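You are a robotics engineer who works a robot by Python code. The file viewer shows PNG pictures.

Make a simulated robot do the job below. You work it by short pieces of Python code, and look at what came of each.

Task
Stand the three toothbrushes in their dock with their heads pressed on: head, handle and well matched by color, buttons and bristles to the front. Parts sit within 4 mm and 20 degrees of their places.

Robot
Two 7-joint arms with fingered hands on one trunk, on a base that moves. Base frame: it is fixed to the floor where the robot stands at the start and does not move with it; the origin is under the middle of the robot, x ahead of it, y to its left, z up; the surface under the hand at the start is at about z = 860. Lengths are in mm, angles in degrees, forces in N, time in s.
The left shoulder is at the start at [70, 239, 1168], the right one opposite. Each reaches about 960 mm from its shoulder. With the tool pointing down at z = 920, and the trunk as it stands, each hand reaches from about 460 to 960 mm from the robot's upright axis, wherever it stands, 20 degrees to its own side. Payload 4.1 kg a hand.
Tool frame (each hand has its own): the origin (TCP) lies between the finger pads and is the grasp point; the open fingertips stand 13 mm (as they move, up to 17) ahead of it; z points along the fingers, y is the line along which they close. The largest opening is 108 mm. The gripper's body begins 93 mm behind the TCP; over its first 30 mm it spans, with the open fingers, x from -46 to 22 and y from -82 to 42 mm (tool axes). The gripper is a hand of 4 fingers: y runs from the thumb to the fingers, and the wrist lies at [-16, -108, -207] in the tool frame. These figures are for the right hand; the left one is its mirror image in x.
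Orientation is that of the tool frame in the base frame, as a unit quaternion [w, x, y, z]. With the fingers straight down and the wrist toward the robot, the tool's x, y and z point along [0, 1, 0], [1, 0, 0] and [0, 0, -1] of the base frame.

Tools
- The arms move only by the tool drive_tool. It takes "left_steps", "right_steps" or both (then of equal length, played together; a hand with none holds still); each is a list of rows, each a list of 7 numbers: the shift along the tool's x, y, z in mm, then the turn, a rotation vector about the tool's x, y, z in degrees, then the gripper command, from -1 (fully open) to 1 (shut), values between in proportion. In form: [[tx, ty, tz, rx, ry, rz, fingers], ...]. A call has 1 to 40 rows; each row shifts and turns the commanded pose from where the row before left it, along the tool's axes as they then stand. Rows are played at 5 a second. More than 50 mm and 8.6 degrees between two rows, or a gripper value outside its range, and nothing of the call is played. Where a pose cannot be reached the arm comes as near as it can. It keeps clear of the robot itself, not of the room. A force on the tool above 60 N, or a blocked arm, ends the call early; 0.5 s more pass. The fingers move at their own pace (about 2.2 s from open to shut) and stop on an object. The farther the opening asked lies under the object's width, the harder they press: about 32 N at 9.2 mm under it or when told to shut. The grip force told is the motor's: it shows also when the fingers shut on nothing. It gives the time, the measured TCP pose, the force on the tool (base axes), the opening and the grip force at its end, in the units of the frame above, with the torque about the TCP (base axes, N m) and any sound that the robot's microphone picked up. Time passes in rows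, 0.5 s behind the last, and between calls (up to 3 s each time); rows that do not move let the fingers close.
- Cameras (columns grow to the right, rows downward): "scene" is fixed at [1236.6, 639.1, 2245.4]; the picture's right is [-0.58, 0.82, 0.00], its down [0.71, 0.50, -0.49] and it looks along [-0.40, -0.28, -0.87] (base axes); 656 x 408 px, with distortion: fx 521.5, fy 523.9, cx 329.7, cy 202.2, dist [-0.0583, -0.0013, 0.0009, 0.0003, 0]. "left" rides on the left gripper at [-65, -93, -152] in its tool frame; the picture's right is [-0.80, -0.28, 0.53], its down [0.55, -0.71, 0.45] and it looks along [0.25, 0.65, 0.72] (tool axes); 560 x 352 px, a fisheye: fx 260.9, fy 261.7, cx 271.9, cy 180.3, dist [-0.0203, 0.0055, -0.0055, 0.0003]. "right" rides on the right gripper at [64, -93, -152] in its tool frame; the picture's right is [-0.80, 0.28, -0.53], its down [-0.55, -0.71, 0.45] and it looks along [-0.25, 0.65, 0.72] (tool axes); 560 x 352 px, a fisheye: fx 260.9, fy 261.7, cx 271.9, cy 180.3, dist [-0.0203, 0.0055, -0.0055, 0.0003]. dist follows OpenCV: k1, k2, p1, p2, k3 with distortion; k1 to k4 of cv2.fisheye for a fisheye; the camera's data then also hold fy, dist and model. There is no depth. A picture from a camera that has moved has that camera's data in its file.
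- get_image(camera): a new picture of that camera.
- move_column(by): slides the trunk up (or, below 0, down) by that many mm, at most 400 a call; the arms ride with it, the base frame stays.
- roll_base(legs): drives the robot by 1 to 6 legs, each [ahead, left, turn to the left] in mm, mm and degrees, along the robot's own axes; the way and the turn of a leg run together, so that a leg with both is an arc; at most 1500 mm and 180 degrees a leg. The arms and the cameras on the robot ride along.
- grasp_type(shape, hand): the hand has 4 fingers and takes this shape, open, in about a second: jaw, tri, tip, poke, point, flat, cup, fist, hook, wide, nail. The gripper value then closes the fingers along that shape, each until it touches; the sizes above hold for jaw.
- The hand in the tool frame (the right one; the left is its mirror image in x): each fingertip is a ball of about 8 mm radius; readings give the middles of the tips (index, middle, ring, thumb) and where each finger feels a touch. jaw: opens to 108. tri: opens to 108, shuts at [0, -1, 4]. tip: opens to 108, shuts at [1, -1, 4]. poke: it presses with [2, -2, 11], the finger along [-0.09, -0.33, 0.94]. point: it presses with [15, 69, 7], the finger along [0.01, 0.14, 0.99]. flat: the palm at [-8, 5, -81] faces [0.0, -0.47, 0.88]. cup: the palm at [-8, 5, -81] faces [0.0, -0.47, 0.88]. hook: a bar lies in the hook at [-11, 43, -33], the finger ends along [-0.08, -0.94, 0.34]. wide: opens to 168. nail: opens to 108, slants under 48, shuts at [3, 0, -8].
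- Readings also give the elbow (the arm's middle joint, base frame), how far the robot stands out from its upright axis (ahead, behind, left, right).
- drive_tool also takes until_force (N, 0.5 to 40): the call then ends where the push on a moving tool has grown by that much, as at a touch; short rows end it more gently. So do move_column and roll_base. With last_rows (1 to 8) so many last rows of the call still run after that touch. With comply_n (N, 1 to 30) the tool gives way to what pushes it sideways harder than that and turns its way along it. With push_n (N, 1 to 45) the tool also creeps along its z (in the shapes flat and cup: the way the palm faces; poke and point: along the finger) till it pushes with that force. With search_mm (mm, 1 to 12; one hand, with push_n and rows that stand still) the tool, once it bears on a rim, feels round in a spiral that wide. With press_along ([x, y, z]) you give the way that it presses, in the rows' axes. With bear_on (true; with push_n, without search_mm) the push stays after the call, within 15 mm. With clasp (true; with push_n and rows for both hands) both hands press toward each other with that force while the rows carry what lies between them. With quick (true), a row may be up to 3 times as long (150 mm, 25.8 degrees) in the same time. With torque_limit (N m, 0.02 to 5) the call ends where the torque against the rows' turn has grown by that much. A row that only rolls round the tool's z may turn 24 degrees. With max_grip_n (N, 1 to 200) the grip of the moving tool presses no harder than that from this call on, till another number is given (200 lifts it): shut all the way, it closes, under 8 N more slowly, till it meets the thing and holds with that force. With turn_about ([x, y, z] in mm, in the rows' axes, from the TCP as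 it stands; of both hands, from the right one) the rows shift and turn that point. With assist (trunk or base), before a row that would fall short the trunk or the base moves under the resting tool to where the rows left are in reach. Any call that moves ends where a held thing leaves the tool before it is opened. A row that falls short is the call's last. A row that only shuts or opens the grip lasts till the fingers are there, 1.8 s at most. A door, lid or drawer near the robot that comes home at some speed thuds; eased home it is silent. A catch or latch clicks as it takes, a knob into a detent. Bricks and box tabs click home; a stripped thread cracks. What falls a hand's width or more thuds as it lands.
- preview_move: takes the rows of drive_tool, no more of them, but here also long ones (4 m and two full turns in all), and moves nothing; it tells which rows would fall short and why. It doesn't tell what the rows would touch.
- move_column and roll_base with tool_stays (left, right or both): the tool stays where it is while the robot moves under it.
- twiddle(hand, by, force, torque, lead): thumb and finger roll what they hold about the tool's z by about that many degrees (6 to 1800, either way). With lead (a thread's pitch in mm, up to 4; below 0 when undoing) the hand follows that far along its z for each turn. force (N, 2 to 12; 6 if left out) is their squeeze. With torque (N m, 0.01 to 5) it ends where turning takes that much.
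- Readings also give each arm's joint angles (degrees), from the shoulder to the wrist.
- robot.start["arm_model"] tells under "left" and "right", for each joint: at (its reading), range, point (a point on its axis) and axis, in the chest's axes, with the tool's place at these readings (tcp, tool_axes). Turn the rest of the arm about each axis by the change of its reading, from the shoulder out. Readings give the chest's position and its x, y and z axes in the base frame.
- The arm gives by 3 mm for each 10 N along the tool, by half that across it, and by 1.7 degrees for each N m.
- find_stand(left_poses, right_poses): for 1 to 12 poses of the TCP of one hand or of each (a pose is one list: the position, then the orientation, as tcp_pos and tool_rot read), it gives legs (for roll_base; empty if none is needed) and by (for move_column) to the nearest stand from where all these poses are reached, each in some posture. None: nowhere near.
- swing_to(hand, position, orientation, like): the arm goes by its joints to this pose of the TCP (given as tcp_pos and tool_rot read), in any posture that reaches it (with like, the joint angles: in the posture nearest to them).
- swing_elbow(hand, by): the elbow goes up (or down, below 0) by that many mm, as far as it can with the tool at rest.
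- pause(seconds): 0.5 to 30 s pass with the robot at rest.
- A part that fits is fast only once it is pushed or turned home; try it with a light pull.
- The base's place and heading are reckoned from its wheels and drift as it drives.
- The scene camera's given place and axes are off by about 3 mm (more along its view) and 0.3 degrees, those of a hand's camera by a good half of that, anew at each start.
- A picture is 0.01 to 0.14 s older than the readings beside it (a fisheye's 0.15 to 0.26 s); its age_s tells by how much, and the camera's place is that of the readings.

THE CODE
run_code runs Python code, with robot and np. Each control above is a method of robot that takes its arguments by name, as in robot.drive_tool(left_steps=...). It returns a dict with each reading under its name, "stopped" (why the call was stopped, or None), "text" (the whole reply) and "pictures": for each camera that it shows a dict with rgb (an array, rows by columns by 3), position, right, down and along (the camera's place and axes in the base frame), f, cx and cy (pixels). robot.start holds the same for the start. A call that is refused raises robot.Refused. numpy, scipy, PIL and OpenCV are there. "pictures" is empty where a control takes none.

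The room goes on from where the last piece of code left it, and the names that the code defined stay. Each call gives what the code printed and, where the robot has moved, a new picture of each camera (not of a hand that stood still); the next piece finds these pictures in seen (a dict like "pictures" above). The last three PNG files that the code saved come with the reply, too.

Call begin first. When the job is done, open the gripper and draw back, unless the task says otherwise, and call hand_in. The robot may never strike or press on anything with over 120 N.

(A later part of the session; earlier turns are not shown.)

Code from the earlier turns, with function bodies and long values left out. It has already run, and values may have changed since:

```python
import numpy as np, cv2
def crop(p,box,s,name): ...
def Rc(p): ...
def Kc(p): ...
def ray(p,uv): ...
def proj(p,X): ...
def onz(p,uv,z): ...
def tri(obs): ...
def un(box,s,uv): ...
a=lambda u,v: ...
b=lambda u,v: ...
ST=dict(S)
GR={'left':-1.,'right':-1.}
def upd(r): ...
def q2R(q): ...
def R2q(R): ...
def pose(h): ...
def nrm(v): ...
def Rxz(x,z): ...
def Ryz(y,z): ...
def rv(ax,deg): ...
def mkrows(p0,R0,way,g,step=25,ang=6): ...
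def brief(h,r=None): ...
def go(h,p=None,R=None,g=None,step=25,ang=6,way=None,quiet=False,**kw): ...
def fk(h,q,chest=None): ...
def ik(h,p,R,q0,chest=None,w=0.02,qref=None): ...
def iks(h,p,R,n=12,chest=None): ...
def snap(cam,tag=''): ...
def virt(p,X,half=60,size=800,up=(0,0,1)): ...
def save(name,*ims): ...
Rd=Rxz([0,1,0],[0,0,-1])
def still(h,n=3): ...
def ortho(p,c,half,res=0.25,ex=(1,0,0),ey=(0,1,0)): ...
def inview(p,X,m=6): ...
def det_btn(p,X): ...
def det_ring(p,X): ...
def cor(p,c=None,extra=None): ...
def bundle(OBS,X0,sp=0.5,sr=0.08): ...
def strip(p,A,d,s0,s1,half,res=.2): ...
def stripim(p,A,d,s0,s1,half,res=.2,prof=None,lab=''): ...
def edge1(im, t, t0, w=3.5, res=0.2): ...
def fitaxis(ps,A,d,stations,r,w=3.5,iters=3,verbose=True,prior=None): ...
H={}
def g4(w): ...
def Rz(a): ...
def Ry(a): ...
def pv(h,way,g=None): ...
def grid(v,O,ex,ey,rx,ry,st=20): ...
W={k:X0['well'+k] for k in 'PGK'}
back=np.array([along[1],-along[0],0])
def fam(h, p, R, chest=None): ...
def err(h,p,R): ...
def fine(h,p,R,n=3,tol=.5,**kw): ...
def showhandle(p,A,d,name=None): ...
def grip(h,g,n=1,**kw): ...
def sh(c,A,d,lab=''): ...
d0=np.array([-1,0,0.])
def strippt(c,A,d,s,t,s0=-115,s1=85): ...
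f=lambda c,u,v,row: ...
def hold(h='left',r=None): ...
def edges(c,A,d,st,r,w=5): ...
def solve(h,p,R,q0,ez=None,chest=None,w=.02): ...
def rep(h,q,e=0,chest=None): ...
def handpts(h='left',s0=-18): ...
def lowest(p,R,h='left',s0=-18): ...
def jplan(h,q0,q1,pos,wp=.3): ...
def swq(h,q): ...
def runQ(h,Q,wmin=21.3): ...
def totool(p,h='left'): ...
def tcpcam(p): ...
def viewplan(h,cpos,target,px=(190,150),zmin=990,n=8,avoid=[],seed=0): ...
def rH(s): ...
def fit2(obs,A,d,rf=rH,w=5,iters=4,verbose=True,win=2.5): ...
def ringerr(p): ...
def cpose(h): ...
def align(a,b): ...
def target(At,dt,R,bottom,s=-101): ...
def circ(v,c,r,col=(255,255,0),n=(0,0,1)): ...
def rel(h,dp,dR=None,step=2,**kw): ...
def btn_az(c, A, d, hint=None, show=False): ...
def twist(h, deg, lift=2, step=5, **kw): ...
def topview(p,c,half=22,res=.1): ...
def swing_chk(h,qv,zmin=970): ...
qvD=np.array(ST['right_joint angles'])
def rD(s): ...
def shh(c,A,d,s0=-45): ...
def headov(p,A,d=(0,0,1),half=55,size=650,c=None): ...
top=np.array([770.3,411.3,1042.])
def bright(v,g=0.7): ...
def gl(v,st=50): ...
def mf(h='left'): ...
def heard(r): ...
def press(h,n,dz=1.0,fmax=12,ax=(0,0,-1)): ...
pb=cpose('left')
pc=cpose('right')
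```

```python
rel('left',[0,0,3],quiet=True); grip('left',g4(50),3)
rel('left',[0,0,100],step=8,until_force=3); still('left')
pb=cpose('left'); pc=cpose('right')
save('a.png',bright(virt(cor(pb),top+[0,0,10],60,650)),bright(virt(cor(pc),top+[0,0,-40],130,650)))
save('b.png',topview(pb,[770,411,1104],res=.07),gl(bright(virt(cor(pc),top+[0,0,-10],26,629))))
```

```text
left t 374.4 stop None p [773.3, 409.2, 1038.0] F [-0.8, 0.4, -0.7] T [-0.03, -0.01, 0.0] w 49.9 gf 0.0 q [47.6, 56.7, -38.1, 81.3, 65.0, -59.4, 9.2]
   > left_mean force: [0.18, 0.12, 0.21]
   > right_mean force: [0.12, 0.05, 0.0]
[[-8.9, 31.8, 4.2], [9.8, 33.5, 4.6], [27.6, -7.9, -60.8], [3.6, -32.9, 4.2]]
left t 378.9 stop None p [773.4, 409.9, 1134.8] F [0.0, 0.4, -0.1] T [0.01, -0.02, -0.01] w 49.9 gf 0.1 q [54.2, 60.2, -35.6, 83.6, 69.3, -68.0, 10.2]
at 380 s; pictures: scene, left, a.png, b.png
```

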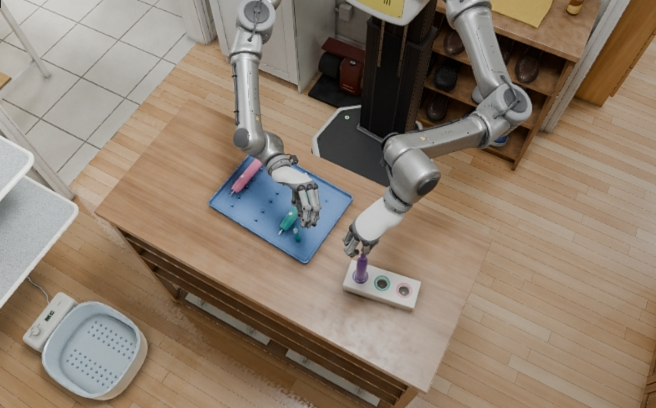

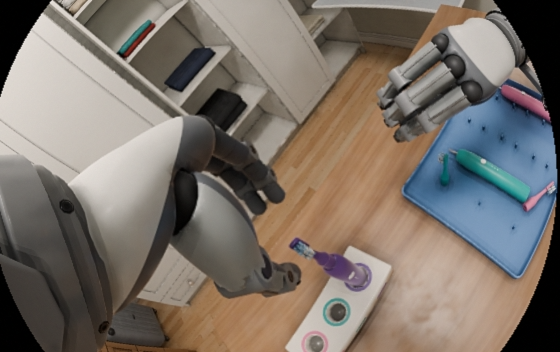

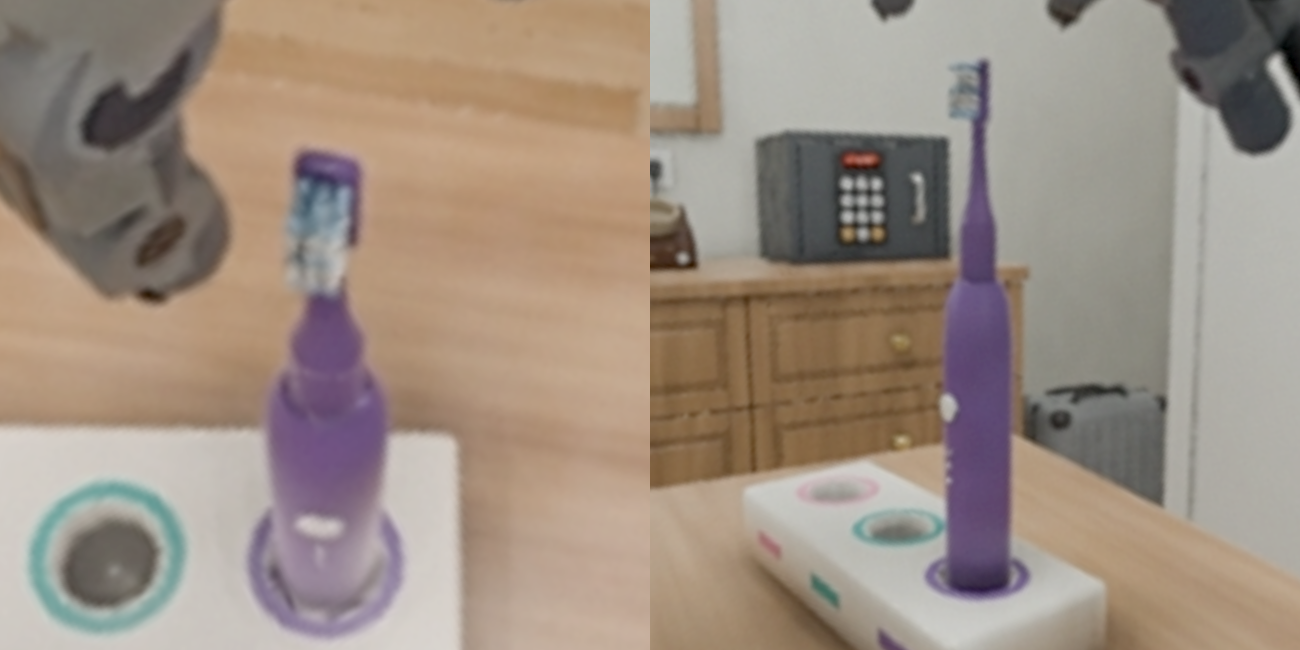

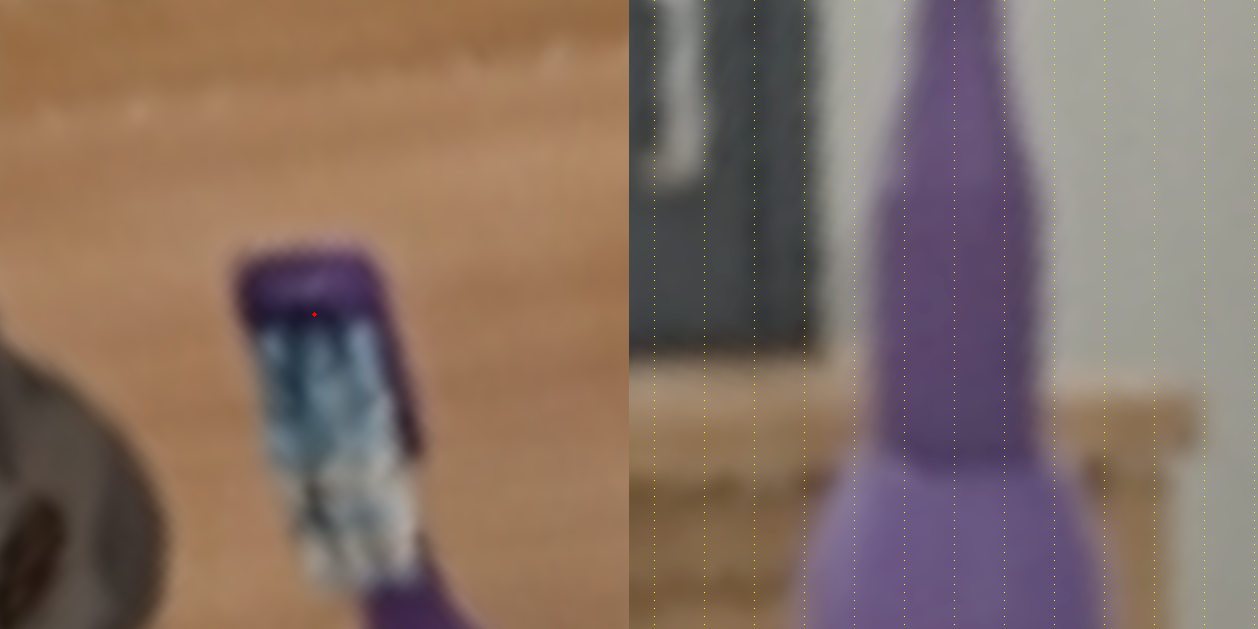

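```python
AG,dG=H['G']; dG=nrm([dG[0],dG[1],0]); RgG=Rxz(-dG,[0,0,-1]); pgG=AG-17*dG; pgG[2]=880
AK,dK=H['K']; dK=nrm([dK[0],dK[1],0]); RgK=Rxz(-dK,[0,0,-1]); pgK=AK-17*dK; pgK[2]=880
for nm,p,R in [('G',pgG,RgG),('K',pgK,RgK)]:
    for dy,dx,dz in [(0,0,0),(0,0,90),(-200,0,0),(-200,0,90)]:
        ch=np.array(ST['chest position'])+[dx,dy,dz]
        for ez in [1050,1130,1210]:
            q,e=solve('left',p,R,[50,15,-60,70,10,-100,130],ez+dz,ch); print(nm,dy,dz,end=''); rep('left',q,e,ch)
```

```text
G 0 0   [  49.   -5.  -21.   46.  -15. -108.  119.] e 5.5 m 7.0 elb [ 372.  150. 1085.] wr [ 687.   32. 1087.]
G 0 0   [  58.   10.  -60.   54.   32. -110.  140.] e 0.0 m 5.0 elb [ 418.  224. 1130.] wr [ 695.   29. 1087.]
G 0 0   [ 71.  17. -90.  60.  66. -99. 154.] e 0.0 m 16.0 elb [ 457.  244. 1210.] wr [ 695.   29. 1087.]
G 0 90   [ 51.  -4. -37.  31.   2. -94. 130.] e 9.7 m 19.0 elb [ 378.  152. 1180.] wr [ 682.   35. 1090.]
G 0 90   [ 61.   2. -78.  30.  46. -91. 140.] e 0.0 m 24.0 elb [ 410.  164. 1220.] wr [ 695.   29. 1087.]
G 0 90   [  78.   -1. -141.   38.  112.  -70.  148.] e 1.4 m 6.0 elb [ 440.  132. 1296.] wr [ 693.   30. 1088.]
G -200 0   [  42.    6.   -6.   55.  -24. -102.  100.] e 0.8 m 13.0 elb [ 360.   45. 1057.] wr [ 694.   29. 1087.]
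G -200 0   [  50.   32.  -57.   68.   32. -105.  131.] e 0.0 m 10.0 elb [ 389.  174. 1130.] wr [ 695.   29. 1087.]
G -200 0   [ 63.  39. -84.  72.  56. -95. 144.] e 0.0 m 20.0 elb [ 421.  194. 1210.] wr [ 695.   29. 1087.]
G -200 90   [ 42.   7. -14.  39. -16. -90. 110.] e 1.6 m 25.0 elb [ 363.   46. 1149.] wr [ 693.   29. 1087.]
G -200 90   [ 53.  28. -75.  53.  43. -89. 137.] e 0.0 m 26.0 elb [ 401.  143. 1220.] wr [ 695.   29. 1087.]
G -200 90   [  69.   29. -113.   58.   74.  -73.  148.] e 0.0 m 24.0 elb [ 444.  130. 1300.] wr [ 695.   29. 1087.]
K 0 0   [  62.  -16.  -45.   30.   13. -104.  141.] e 28.4 m 7.0 elb [ 375.   57. 1146.] wr [ 644. -144. 1094.]
K 0 0   [  69.  -15.  -65.   23.   38. -100.  144.] e 20.7 m 8.0 elb [ 385.   45. 1176.] wr [ 654. -150. 1093.]
K 0 0   [  80.  -16. -109.   21.   89.  -91.  148.] e 16.9 m 7.0 elb [ 393.   31. 1210.] wr [ 659. -154. 1094.]
K 0 90   [ 64. -16. -79.  21.  45. -87. 148.] e 42.7 m 7.0 elb [ 369.   53. 1231.] wr [ 628. -130. 1103.]
K 0 90   [  70.  -17. -107.   19.   77.  -82.  150.] e 40.3 m 6.0 elb [ 374.   42. 1249.] wr [ 633. -132. 1105.]
K 0 90   [  76.  -16. -127.   24.  101.  -77.  153.] e 40.5 m 7.0 elb [ 386.   42. 1270.] wr [ 634. -132. 1108.]
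K -200 0   [  46.   -6.  -20.   50.  -18. -111.  117.] e 3.1 m 4.0 elb [ 361.  -48. 1072.] wr [ 675. -167. 1087.]
K -200 0   [  57.   14.  -63.   62.   37. -112.  144.] e 0.0 m 3.0 elb [ 418.   48. 1130.] wr [ 679. -168. 1087.]
K -200 0   [  71.   20.  -90.   67.   65. -100.  157.] e 0.0 m 15.0 elb [ 456.   62. 1210.] wr [ 679. -168. 1087.]
K -200 90   [ 48.  -4. -32.  35.  -5. -97. 128.] e 5.4 m 18.0 elb [ 366.  -46. 1166.] wr [ 672. -165. 1088.]
K -200 90   [ 60.   8. -81.  44.  49. -95. 147.] e 0.0 m 20.0 elb [ 417.    7. 1220.] wr [ 679. -168. 1087.]
K -200 90   [  76.    7. -123.   49.   91.  -77.  156.] e 0.1 m 16.0 elb [ 452.  -22. 1300.] wr [ 679. -168. 1087.]
at 380 s; pictures: none, as the robot has not moved
```

```python
qvP=viewplan('right',[520,-370,1130],[700,100,900],px=(200,150),zmin=990,n=3)
swing_chk('right',qvP)
cpose('left')
go('left',way=[([700,330,1140],Rd),([690,200,1030],Rz(20)@Rd)],step=20); still('left'); pa=cpose('left')
q0=np.array(ST['left_joint angles']); ph=pgG+[0,0,100]
q1,e=solve('left',ph,RgG,[71,17,-90,60,66,-99,154],1260); rep('left',q1,e)
p0=fk('left',q0)[0]
Q=jplan('left',q0,q1,[p0+(ph-p0)*t for t in (.33,.66)])
still('right'); pc=cpose('right')
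Gn=fit2([(cor(pa),[-85,-70,-55,-40,-25,-10,5,20]),(cor(pc),[-85,-70,-55,-40,-25,-10,5,20])],AG,dG,w=3)
save('a.png',np.vstack([sh(cor(p),AG,dG) for p in [pa,pc]]))
```

```text
4 [  99.   65. -132.   85. -142.  -41. -139.] tcp [ 646. -251. 1051.] cam [ 521. -370. 1129.] wr [ 575. -428. 1187.] elb [ 368. -481. 1445.] z [ 0.32  0.37 -0.87]
4 [  99.   65. -132.   85. -142.  -41. -139.] tcp [ 646. -251. 1051.] cam [ 521. -370. 1129.] wr [ 575. -428. 1187.] elb [ 368. -481. 1445.] z [ 0.32  0.37 -0.87]
8 [  96.   65. -130.   82. -147.  -43. -109.] tcp [ 631. -264. 1034.] cam [ 522. -371. 1147.] wr [ 581. -446. 1172.] elb [ 371. -484. 1430.] z [ 0.04  0.45 -0.89]
[[785.0, 252.0, 1075.0], [795.0, 195.0, 1076.0], [799.0, 133.0, 1073.0], [796.0, 65.0, 1069.0], [784.0, -4.0, 1065.0], [764.0, -74.0, 1060.0], [734.0, -140.0, 1056.0], [694.0, -200.0, 1053.0], [646.0, -251.0, 1051.0]]
dt 3.1 dq [-0.  1.  1.  1. -1.  1.  1.] p [646.1, -250.8, 1051.3] w 7.6 [] None
left t 386.7 stop None p [690.0, 201.5, 1029.3] F [0.9, 0.1, -0.1] T [-0.01, 0.02, 0.03] w 49.9 gf 0.1 q [48.1, 41.9, -50.7, 108.0, 27.2, -94.6, 79.3]
   [  76.   25.  -83.   73.   68. -109.  155.] e 0.0 m 6.0 elb [ 466.  275. 1260.] wr [ 695.   29. 1187.]
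[ 698.  177. 1011.] x [-0.68  0.73  0.01] z [-0.1  -0.08 -0.99] low 983 [  59.   38.  -61.   97.   41. -101.  104.] elb [ 412.  394. 1197.]
[705. 157. 993.] x [-0.92  0.38  0.05] z [-0.1  -0.1  -0.99] low 965 [  68.   33.  -72.   85.   55. -106.  130.] elb [ 446.  342. 1233.]
[706. 138. 980.] x [-1.   -0.04  0.  ] z [-0.  0. -1.] low 952 [  76.   25.  -83.   73.   68. -109.  155.] elb [ 466.  275. 1260.]
A [723.5 137.7 878.3] d [0.998 0.06  0.015] res [ 0.1 -0.2 -0.   0.2 -0.1 -0.  -0.1  0.1 -0.1 -0.2  0.1  0.1  0.4 -0.   0.1 -0.5] dw [ 0.2 -0.1 -0.4 -0.4 -0.8 -1.1 -0.6 -1.7 -0.6 -1.4 -1.5 -1.8 -2.  -1.6 -1.4  0.2]
at 388 s; pictures: scene, right, left, a.png
```

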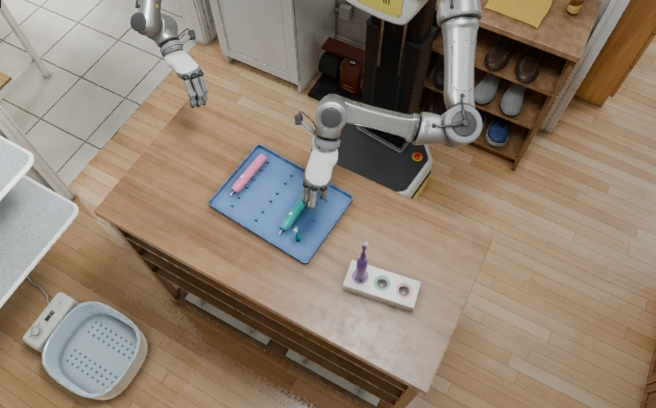

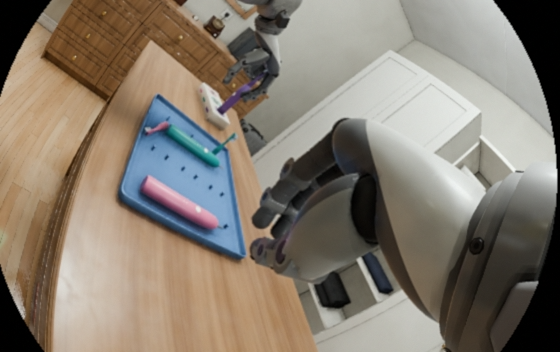

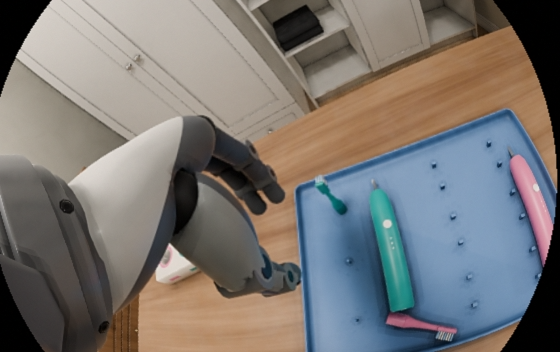

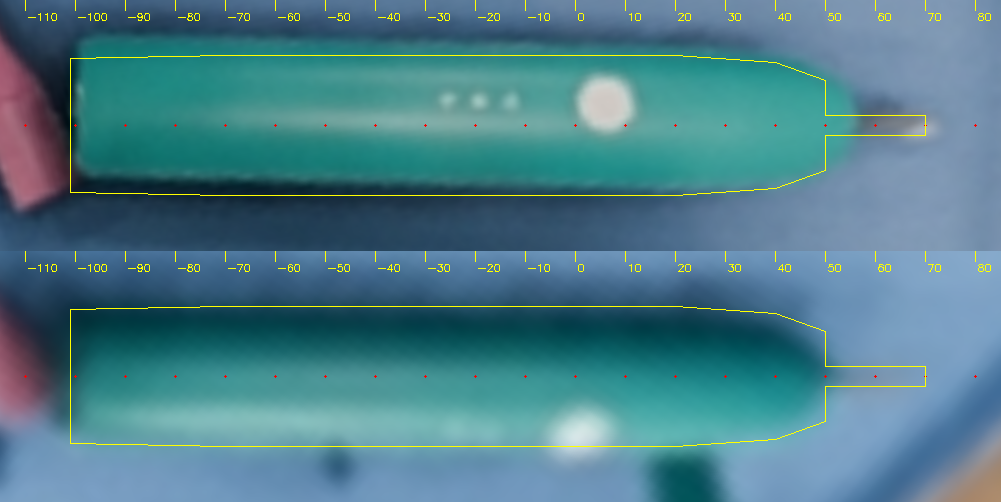

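```python
dG=nrm([1,.064,0]); AG=np.array([723.5,137.6,875.5]); RgG=Rxz(-dG,[0,0,-1]); pgG=AG-16*dG; pgG[2]=882
grip('left',g4(44))
for q in Q[:2]: swq('left',q)
q2,e=solve('left',pgG+[0,0,65],RgG,Q[2],1245); rep('left',q2,e); swq('left',q2)
cpose('left'); go('left',pgG+[0,0,25],RgG,step=8,until_force=3); still('left',2)
pa=cpose('left'); print(err('left',pgG+[0,0,25],RgG))
save('a.png',np.vstack([sh(cor(pa),AG,dG)]))
```

```text
left t 388.9 stop None p [689.9, 201.6, 1029.3] F [-0.8, -0.2, -0.6] T [0.02, 0.02, -0.02] w 44.0 gf 0.1 q [48.1, 41.9, -50.7, 108.0, 27.2, -94.6, 79.3]
   > left_mean force: [-0.09, 0.02, -0.13]
   > right_mean force: [-0.03, -0.11, 0.16]
[[-10.3, 30.1, 4.6], [9.7, 28.7, 4.8], [27.6, -7.9, -60.8], [2.3, -30.4, 3.0]]
dt 1.1 dq [ 1.  1. -2.  1.  1.  0.  1.] p [699.0, 176.4, 1011.3] w 44.7 [] None
dt 1.1 dq [ 1.  1. -1.  2.  1.  0.  2.] p [705.0, 156.3, 993.2] w 44.7 [] None
   [  75.   22.  -86.   68.   68. -106.  156.] e 0.0 m 9.0 elb [ 465.  262. 1245.] wr [ 698.   27. 1154.]
dt 1.1 dq [-2.  0.  3.  1. -3. -3. -0.] p [707.5, 137.2, 947.5] w 44.7 [] None
left t 394.3 stop None p [709.2, 136.3, 907.0] F [0.4, 0.4, 1.6] T [0.0, -0.03, 0.01] w 44.7 gf 0.1 q [70.8, 19.3, -84.0, 63.9, 62.8, -104.5, 154.0]
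(array([-0.9,  1.1,  0.5]), array([-0.  , -0.05,  0.1 ]))
at 395 s; pictures: scene, left, a.png
```

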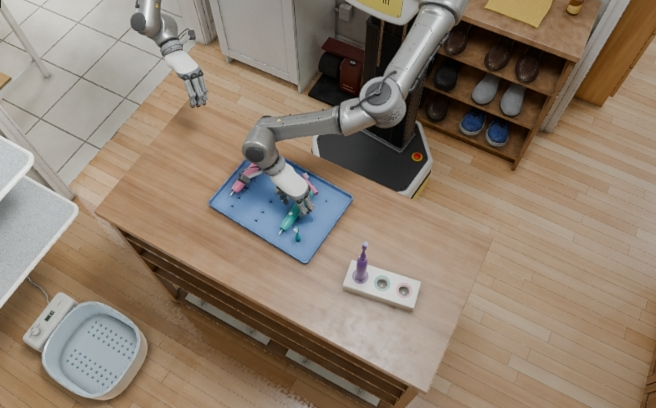

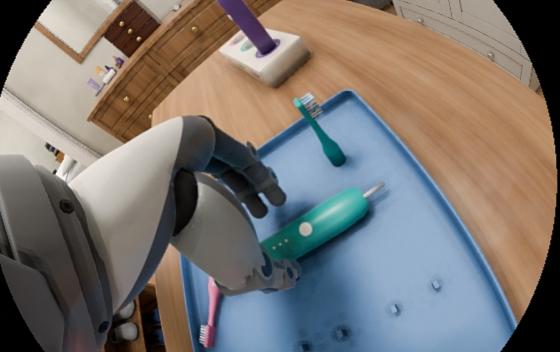

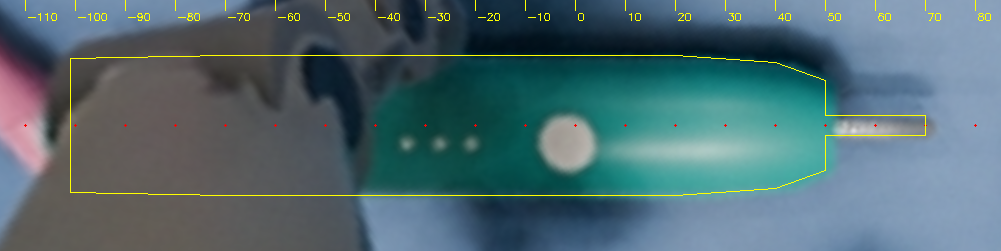

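```python
rel('left',[-.5,1.3,-22],step=4,until_force=3)
r=rel('left',[0,0,-12],step=1,until_force=2.5); hold(r=upd(robot.pause(seconds=.6))); pa=cpose('left'); print(pose('left')[0])
A0=np.array([-17,0,4.])
save('a.png',np.vstack([sh(totool(pa),A0-[0,0,5],d0)]))
```

```text
left t 396.7 stop None p [708.0, 137.9, 885.3] F [-0.1, -0.3, -0.7] T [-0.01, 0.0, 0.01] w 44.7 gf 0.0 q [69.9, 18.0, -86.1, 61.2, 62.8, -101.7, 153.8]
left t 399.2 stop stopped in row 10 (left hand): the force on the tool changed by as much as was asked; the commanded pose now lies on the row's line, as far along as the tool got p [706.9, 136.9, 877.3] F [0.0, -0.2, 0.2] T [0.02, -0.02, -0.02] w 44.2 gf 0.0 q [69.4, 17.3, -86.4, 60.0, 62.4, -101.0, 153.5]
   > left_touch: [-, [14.0, 28.1, 13.3], -, [-0.8, -34.3, 12.9]]
t 399.8 w 44.3 gf 0.0 tips [[-8.9, 28.9, 4.2], [9.4, 28.7, 4.5], [27.6, -7.9, -60.8], [0.9, -29.4, 3.5]] [] ['left_mean force: [0.29, 0.02, 0.67]'] None
[707.388 136.277 876.477]
at 400 s; pictures: scene, left, a.png
```

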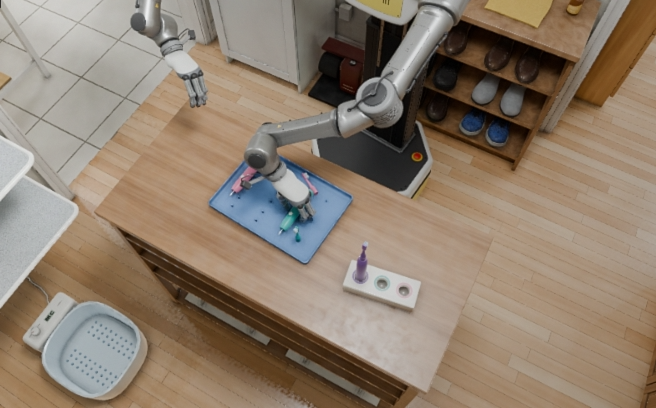

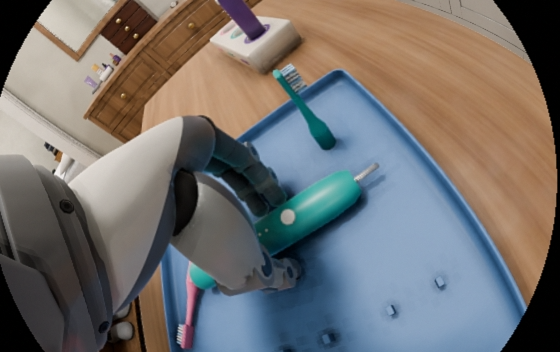

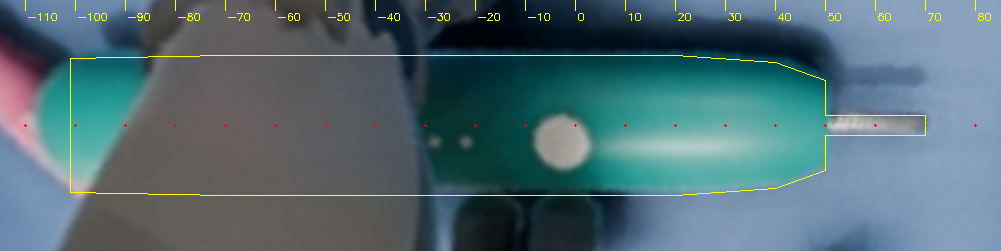

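```python
rel('left',[0,0,5],step=2.5,quiet=True); still('left',2)
grip('left',1.0,4,max_grip_n=12); hold(r=upd(robot.pause(seconds=2)))
pa=cpose('left')
rel('left',[2,0,12],step=3,quiet=True); hold(r=upd(robot.pause(seconds=3))); pb=cpose('left')
hold(r=upd(robot.pause(seconds=5))); pb2=cpose('left')
save('a.png',np.vstack([sh(totool(p),A0,d0) for p in [pa,pb,pb2]]))
```

```text
left t 403.1 stop None p [706.2, 137.7, 881.2] F [-0.4, -0.6, -0.1] T [0.02, 0.01, 0.03] w 22.1 gf 11.7 q [69.6, 17.7, -86.0, 60.7, 62.5, -101.5, 153.6]
   > left_mean force: [0.08, 0.03, 0.11]
   > left_touch: [[-10.1, 11.8, 4.3], [9.1, 12.0, 3.7], -, [0.9, -14.7, 3.1]]
   > right_mean force: [-0.03, -0.03, 0.12]
[[-9.3, 18.0, 4.0], [9.0, 18.9, 3.4], [26.8, -6.7, -66.9], [0.5, -20.0, 2.6]]
t 405.1 w 20.8 gf 12.4 tips [[-9.3, 18.0, 4.0], [9.0, 18.9, 3.4], [26.5, -4.9, -70.7], [0.5, -20.0, 2.6]] ['left_touch: [[-9.5, 12.1, 4.2], [9.5, 12.0, 4.7], -, [0.9, -15.2, 2.7]]'] ['left_mean force: [0.12, -0.12, 0.52]'] None
t 409.6 w 20.6 gf 12.3 tips [[-9.3, 18.0, 4.0], [8.5, 18.3, 4.9], [26.5, -4.9, -70.7], [0.5, -20.0, 2.6]] ['left_touch: [[-9.1, 12.2, 3.4], [8.8, 12.4, 4.7], -, [1.1, -15.3, 3.1]]'] ['left_mean force: [-0.09, -0.16, -0.9]'] None
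t 414.6 w 20.6 gf 11.7 tips [[-9.3, 18.0, 4.0], [8.5, 18.3, 4.9], [26.5, -4.9, -70.7], [0.5, -20.0, 2.6]] ['left_touch: [[-10.2, 12.1, 4.5], [9.2, 12.5, 5.0], -, [1.1, -14.7, 2.3]]'] ['left_mean force: [-0.04, -0.02, -1.0]'] None
at 415 s; pictures: scene, left, a.png
```

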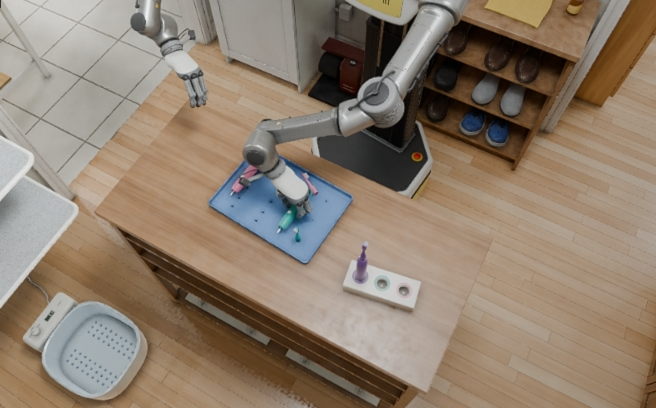

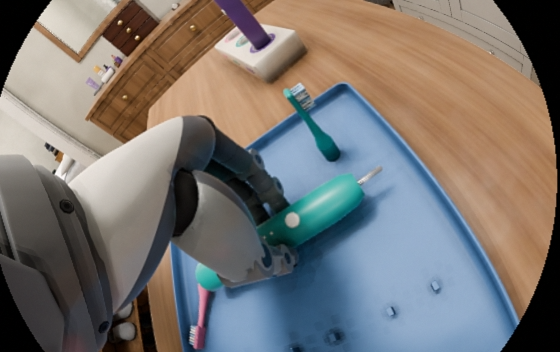

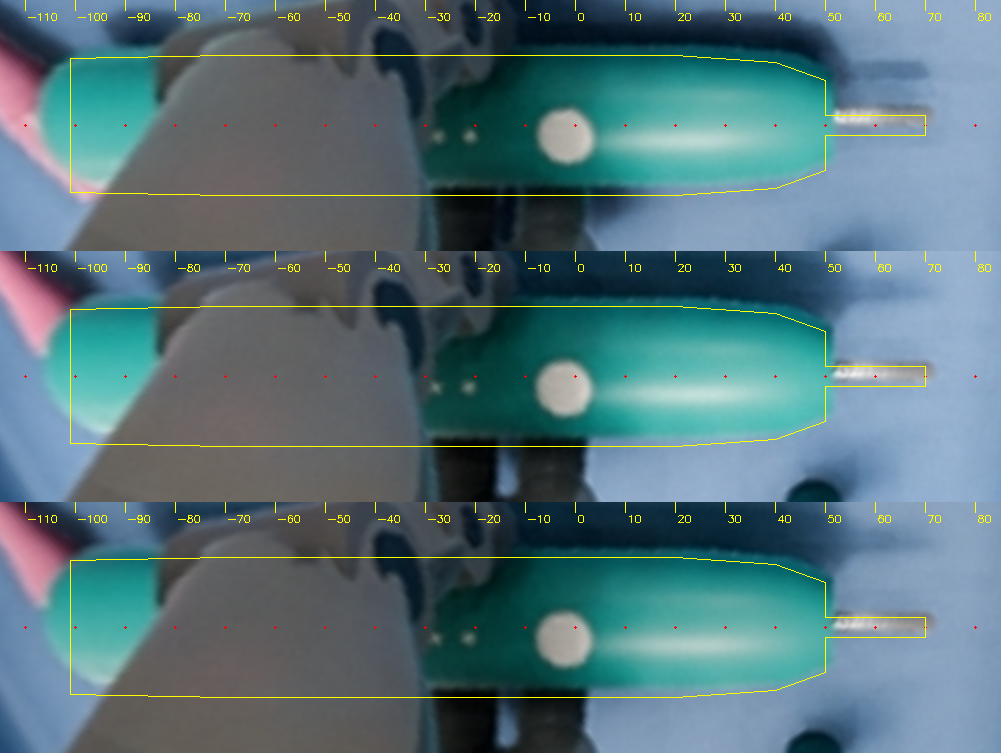

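```python
p,R=pose('left')
way=[(p+[0,0,25],R),([670,145,922],R),([655,170,922],Rz(45)@Rd),([640,230,922],Rd),([630,360,930],Rz(-15)@Rd)]
pv('left',way)
r=go('left',way=way[:4],step=8,ang=4); hold()
if not r['stopped']:
    r=go('left',way=way[4:],step=10,ang=4); still('left'); hold()
pb=cpose('left')
q0=np.array(ST['left_joint angles'])
RUg=Rxz([0,0,-1],Rz(-13)@back); pU=np.array([640,440,990.])
q1,e=solve('left',pU,RUg,[17,45,-38,108,136,82,0],1060); rep('left',q0); rep('left',q1,e)
p0=fk('left',q0)[0]
pos=[p0+(pU-p0)*t+[-10*np.sin(np.pi*t),0,10*np.sin(np.pi*t)] for t in np.linspace(0,1,11)[1:-1]]
Q=jplan('left',q0,q1,pos)
save('a.png',np.vstack([sh(totool(p),A0,d0) for p in [pb2,pb]]))
```

```text
every row is in reach
left fingertips at the last pose, as now bent (base frame): [[644.0, 348.0, 925.0], [649.0, 366.0, 924.0], [631.0, 389.0, 1000.0], [610.0, 368.0, 926.0]]
left t 422.3 stop None p [638.6, 234.2, 920.6] F [0.6, 0.5, -1.9] T [-0.03, 0.0, 0.0] w 21.7 gf 12.0 q [68.4, 61.1, -103.3, 111.8, 21.7, -51.6, 101.4]
   > left_touch: [[-8.9, 12.8, 4.5], [9.4, 12.9, 5.4], -, [1.4, -14.7, 3.3]]
t 422.3 w 21.7 gf 12.0 tips [[-9.4, 18.1, 4.5], [8.5, 18.3, 4.9], [26.5, -4.9, -70.7], [0.5, -20.0, 2.6]] ['left_touch: [[-8.9, 12.8, 4.5], [9.4, 12.9, 5.4], -, [1.4, -14.7, 3.3]]'] [] None
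left t 426.1 stop None p [629.2, 358.1, 929.3] F [-0.9, 0.1, -1.0] T [0.0, -0.04, 0.0] w 21.7 gf 12.3 q [68.2, 75.2, -108.7, 105.9, 21.0, -23.2, 83.7]
   > left_touch: [[-8.2, 11.7, 3.6], [8.6, 12.1, 4.9], -, [1.1, -15.1, 3.4]]
t 427.2 w 21.7 gf 11.4 tips [[-9.4, 18.1, 4.5], [8.5, 18.3, 4.9], [26.5, -4.9, -70.7], [0.5, -20.0, 2.6]] ['left_touch: [[-8.9, 12.4, 4.1], [8.7, 12.5, 5.0], -, [0.7, -14.8, 3.5]]'] ['left_mean force: [-0.06, -0.19, -1.17]'] None
   [  68.   75. -109.  106.   21.  -23.   84.] e 0.0 m 38.0 elb [ 300.  557. 1339.] wr [ 526.  400. 1140.]
   [ 10.  47. -30. 108. 135.  77.  -0.] e 0.0 m 29.0 elb [ 162.  503. 1060.] wr [439. 321. 974.]
[625. 364. 940.] x [ 0.23  0.95 -0.2 ] z [-0.02 -0.2  -0.98] low 904 [  61.   78. -100.  104.   33.  -12.   75.] elb [ 274.  572. 1327.]
[624. 373. 950.] x [ 0.22  0.9  -0.38] z [ 0.02 -0.4  -0.92] low 899 [ 53.  80. -92. 102.  45.  -1.  67.] elb [ 250.  584. 1314.]
[622. 381. 958.] x [ 0.21  0.82 -0.54] z [ 0.11 -0.57 -0.82] low 895 [ 45.  81. -84. 100.  56.  10.  59.] elb [ 228.  592. 1297.]
[622. 390. 965.] x [ 0.21  0.72 -0.66] z [ 0.24 -0.69 -0.68] low 893 [ 37.  80. -77. 100.  68.  20.  51.] elb [ 210.  596. 1276.]
[623. 398. 971.] x [ 0.2   0.63 -0.75] z [ 0.41 -0.75 -0.52] low 892 [ 29.  78. -70. 100.  80.  30.  42.] elb [ 193.  597. 1249.]
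[625. 406. 976.] x [ 0.19  0.54 -0.82] z [ 0.59 -0.73 -0.34] low 892 [ 22.  74. -63. 101.  91.  40.  34.] elb [ 178.  592. 1216.]
[629. 415. 981.] x [ 0.17  0.44 -0.88] z [ 0.77 -0.62 -0.17] low 892 [ 16.  69. -56. 102. 102.  50.  25.] elb [ 166.  581. 1178.]
[633. 423. 984.] x [ 0.12  0.33 -0.94] z [ 0.9  -0.43 -0.03] low 880 [ 12.  62. -48. 104. 113.  59.  17.] elb [ 158.  562. 1136.]
[637. 432. 988.] x [ 0.07  0.19 -0.98] z [ 0.98 -0.19  0.03] low 887 [ 10.  54. -40. 106. 124.  68.   8.] elb [ 157.  535. 1095.]
[640. 440. 990.] x [ 0. -0. -1.] z [1.   0.05 0.  ] low 892 [ 10.  47. -30. 108. 135.  77.  -0.] elb [ 162.  503. 1060.]
at 427 s; pictures: scene, left, a.png
```

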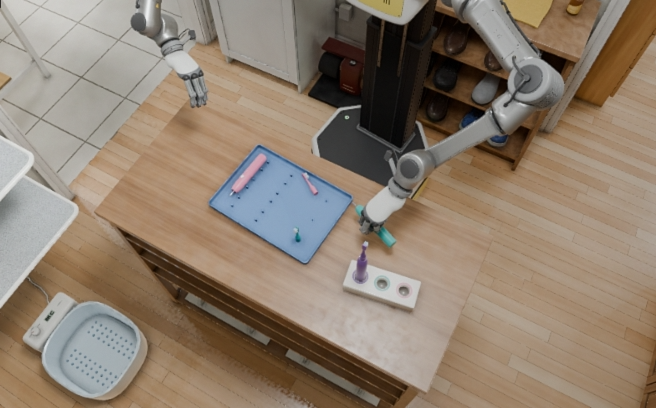

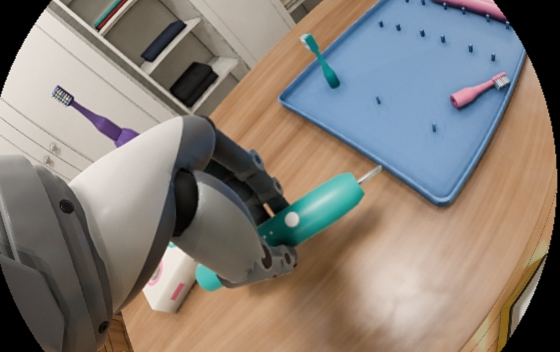

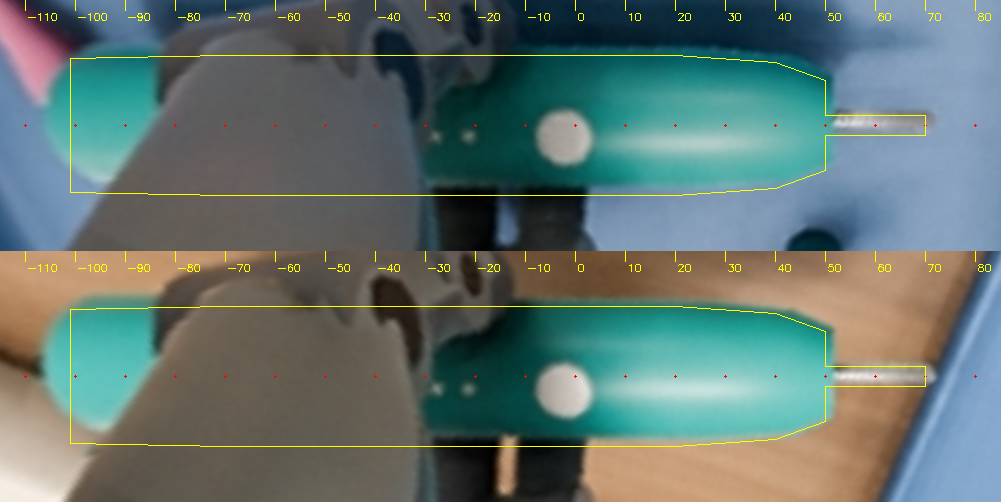

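```python
ok=runQ('left',Q,wmin=19); still('left'); hold()
if ok:
    swing_chk('right',qvD); still('right')
    pb=cpose('left'); pc=cpose('right'); t,R=pose('left')
    A,d=fit2([(cor(pb),[-98,-94,10,20,30]),(cor(pc),[-90,-80,-70,-60,-50,10,20,30])],t+R@np.array([-18,-1.5,4]),R@[-1,0,-.02])
    print('in tool',R.T@(A-t),R.T@d); print(btn_az(cor(pb),A,d,hint=196)[:-1])
    save('a.png',np.vstack([sh(cor(p),A,d) for p in [pb,pc]]))
```

```text
dt 1.0 dq [ 0.  1.  1.  1.  2. -1. -1.] p [626.0, 365.1, 940.4] w 21.7 ['left_touch: [[-8.7, 11.9, 4.2], [8.9, 11.4, 4.9], -, [1.2, -15.4, 3.1]]'] None
dt 1.0 dq [ 0.  1. -1. -1. -8.  1.  8.] p [623.7, 372.0, 946.1] w 21.7 ['left_touch: [[-9.2, 11.9, 3.8], [9.0, 12.2, 5.6], -, [0.5, -14.7, 3.3]]'] None
dt 1.1 dq [-1.  1.  2.  1. -2. -1.  2.] p [623.6, 382.0, 954.2] w 21.8 ['left_touch: [[-9.0, 11.8, 4.0], [9.2, 11.8, 4.7], -, [1.0, -15.4, 2.9]]'] None
dt 1.0 dq [-3. -0.  4.  0. -3. -1.  1.] p [622.2, 390.9, 953.8] w 21.8 ['left_touch: [[-9.2, 12.1, 4.5], [9.5, 12.4, 4.3], -, [1.2, -14.3, 3.4]]'] None
dt 0.9 dq [-3. -0.  3.  0. -1. -1.  0.] p [624.1, 398.6, 960.5] w 21.8 ['left_touch: [[-9.4, 12.0, 4.0], [8.5, 12.1, 4.1], -, [0.8, -14.6, 3.0]]'] None
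dt 1.1 dq [-2. -0.  3.  1. -1. -2. -1.] p [626.3, 407.2, 965.9] w 21.5 ['left_touch: [[-9.2, 11.5, 4.0], [8.8, 11.6, 3.9], -, [0.7, -15.5, 3.5]]'] None
dt 1.1 dq [-2. -0.  3.  1. -1. -1. -1.] p [628.6, 414.9, 969.8] w 21.5 ['left_touch: [[-9.2, 11.8, 2.9], [8.9, 12.4, 3.5], -, [1.0, -15.1, 3.3]]'] None
dt 0.9 dq [-2. -1.  3.  0. -1. -1. -1.] p [632.5, 421.9, 972.1] w 21.5 ['left_touch: [[-9.1, 11.6, 3.5], [9.1, 11.7, 4.0], -, [1.5, -14.4, 3.0]]'] None
dt 0.9 dq [-1. -0.  2.  1. -0. -1. -2.] p [636.2, 431.2, 979.5] w 21.5 ['left_touch: [[-9.2, 11.9, 4.4], [9.3, 12.0, 4.3], -, [0.9, -15.0, 3.2]]'] None
dt 1.1 dq [-1. -0.  1.  1. -0. -0. -1.] p [638.7, 439.6, 979.7] w 21.5 ['left_touch: [[-9.1, 12.2, 3.5], [9.1, 12.2, 3.6], -, [1.0, -15.9, 3.5]]'] None
t 438.4 w 21.5 gf 12.3 tips [[-9.0, 16.3, 3.9], [8.5, 16.7, 3.8], [26.5, -4.9, -70.7], [0.8, -21.1, 3.4]] ['left_touch: [[-8.8, 12.6, 4.3], [8.7, 12.0, 4.2], -, [1.4, -14.7, 3.3]]'] ['left_mean force: [-0.07, 0.15, -0.98]'] None
[[643.0, -253.0, 1052.0], [681.0, -210.0, 1052.0], [715.0, -159.0, 1053.0], [742.0, -102.0, 1055.0], [761.0, -41.0, 1057.0], [773.0, 24.0, 1060.0], [777.0, 89.0, 1063.0], [773.0, 155.0, 1065.0], [762.0, 219.0, 1068.0]]
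dt 3.0 dq [-0.  2.  2.  3. -3.  2.  1.] p [763.3, 217.9, 1067.4] w 7.6 [] None
A [643.7 437.  996.9] d [-0.016 -0.003  1.   ] res [-0.2  0.3 -0.1 -0.   0.1 -0.1 -0.   0.  -0.   0.5  0.1 -0.  -0.1] dw [-3.  -3.  -2.7 -2.8 -2.1 -3.7 -3.8 -4.  -3.9 -2.4 -2.9 -3.1 -1.5]
in tool [-18.024  -2.208   5.246] [-1.    -0.001 -0.016]
(np.float64(196.4), np.float64(1.5), 'cam az', 213, 'span', 41)
at 442 s; pictures: scene, right, left, a.png
```

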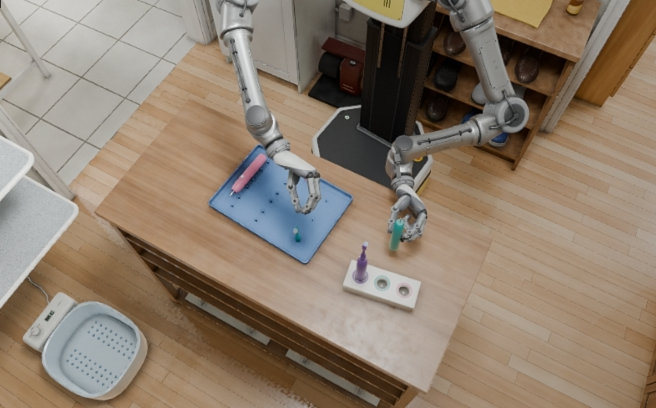

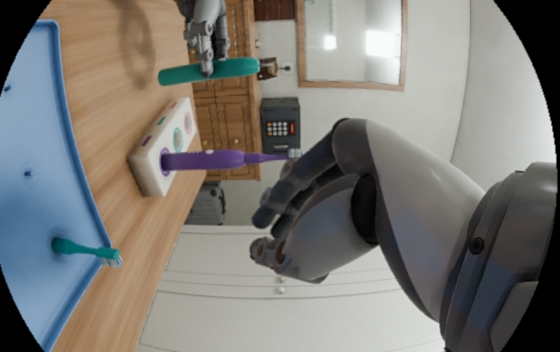

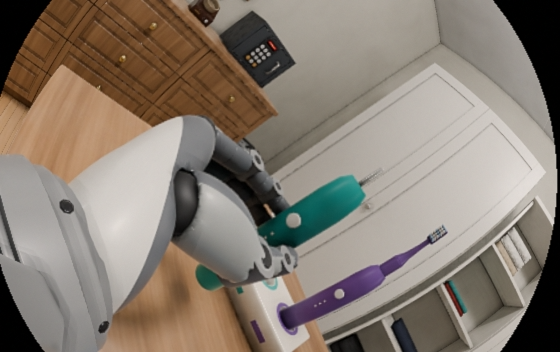

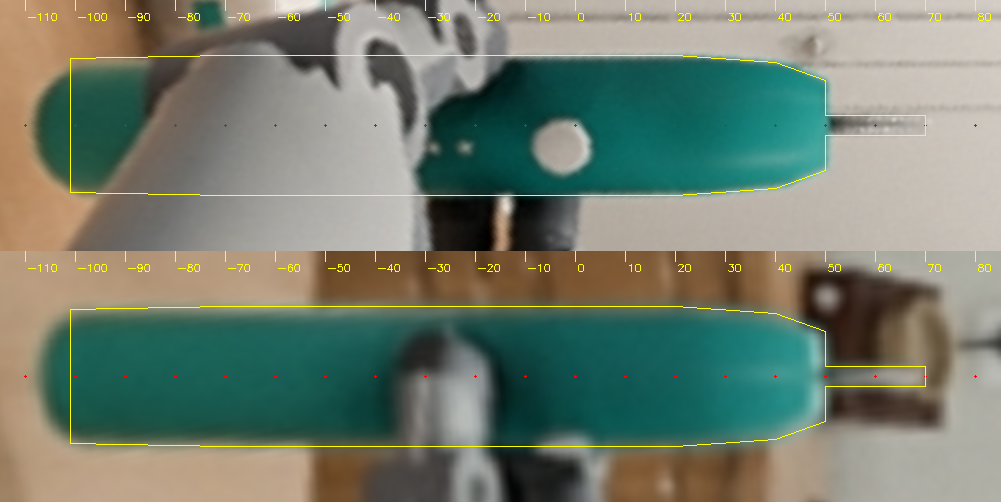

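```python
At,dt=R.T@(A-t),R.T@d
pt,Rt=target(At,dt,R,W['G']+[0,0,12]+[-1,-2.5,0]); print(pt)
p,R_=pose('left')
go('left',way=[(p+[0,10,20],R_),(pt+[-60,0,6],Rt),(pt+[0,0,4],Rt),(pt,Rt)],step=10); still('left'); hold()
pb=cpose('left'); pc=cpose('right'); print(err('left',pt,Rt))
vs=[gl(virt(cor(p),W['G']+[0,0,15],45,650)) for p in (pb,pc)]
save('a.png',*vs)
```

```text
[745.646 469.594 993.42 ]
left t 447.1 stop None p [744.8, 469.7, 995.9] F [0.4, -0.7, -0.8] T [0.02, 0.0, 0.01] w 22.6 gf 12.4 q [21.8, 43.1, -27.9, 90.9, 139.1, 67.1, -1.7]
   > left_touch: [[-9.2, 12.2, 3.2], [9.3, 12.1, 4.1], -, [0.7, -15.4, 3.1]]
t 448.2 w 22.6 gf 11.7 tips [[-9.0, 16.3, 3.9], [8.5, 16.7, 3.8], [26.5, -4.9, -70.7], [0.8, -21.1, 3.4]] ['left_touch: [[-8.6, 11.6, 4.7], [9.1, 12.7, 4.7], -, [1.1, -14.2, 3.6]]'] ['left_mean force: [0.01, 0.25, -1.13]'] None
(array([-0. ,  1.4, -1.7]), array([ 0.05,  0.07, -0.19]))
at 448 s; pictures: scene, left, a.png
```

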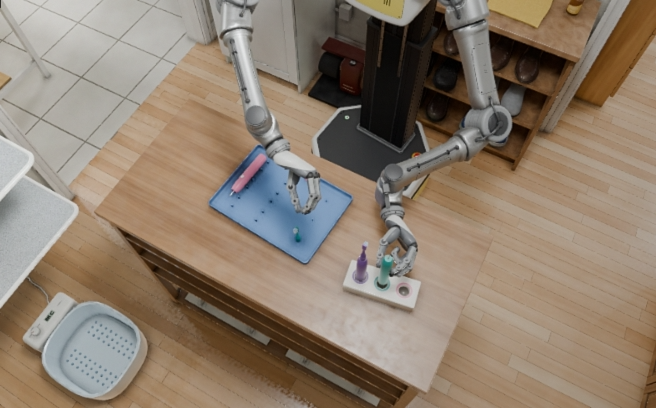

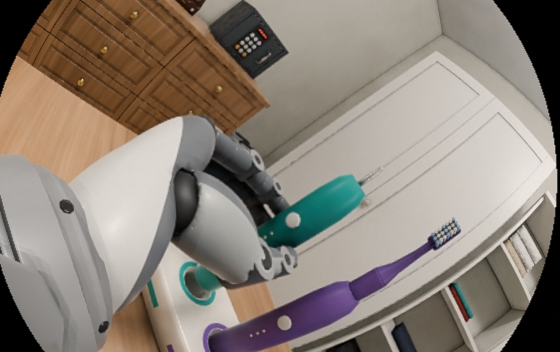

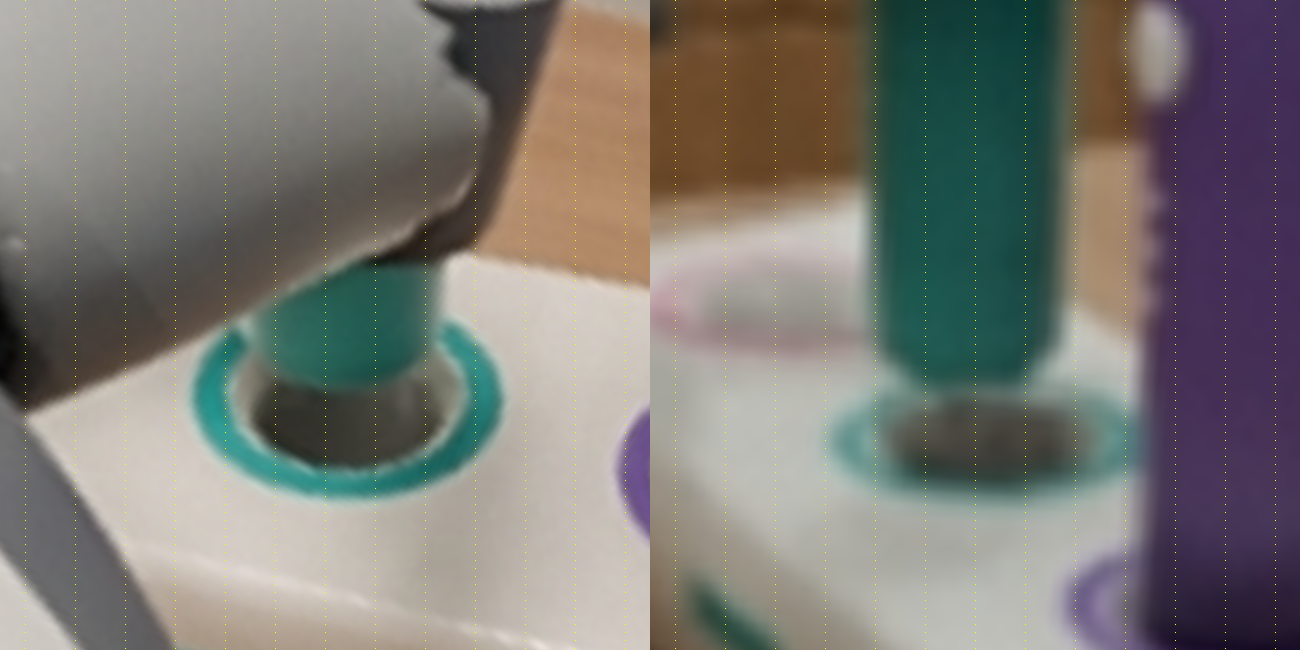

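```python
def two(pl,pr,X,el,er):
    # el, er: how far (mm) the held part must go to the right in each view
    M=[nrm(np.cross(np.array(X)-cor(p)['position'],[0,0,1]))[:2] for p in (pl,pr)]
    return np.r_[np.linalg.solve(np.array(M),[el,er]),0]
dd=two(pb,pc,W['G'],.3,3.0); print(dd)
rel('left',dd+[0,0,-7],step=2,until_force=3); still('left')
pb=cpose('left'); pc=cpose('right')
save('a.png',*[gl(virt(cor(p),W['G']+[0,0,15],45,650)) for p in (pb,pc)])
```

```text
[3.611 2.093 0.   ]
left t 449.7 stop None p [751.3, 474.1, 986.1] F [0.4, -0.1, -0.9] T [0.01, -0.01, -0.04] w 21.9 gf 11.4 q [22.3, 42.4, -28.0, 88.7, 138.2, 66.0, -0.7]
   > left_touch: [[-9.7, 11.8, 3.8], [8.8, 11.1, 4.5], -, [1.1, -15.0, 3.3]]
at 451 s; pictures: scene, left, a.png
```

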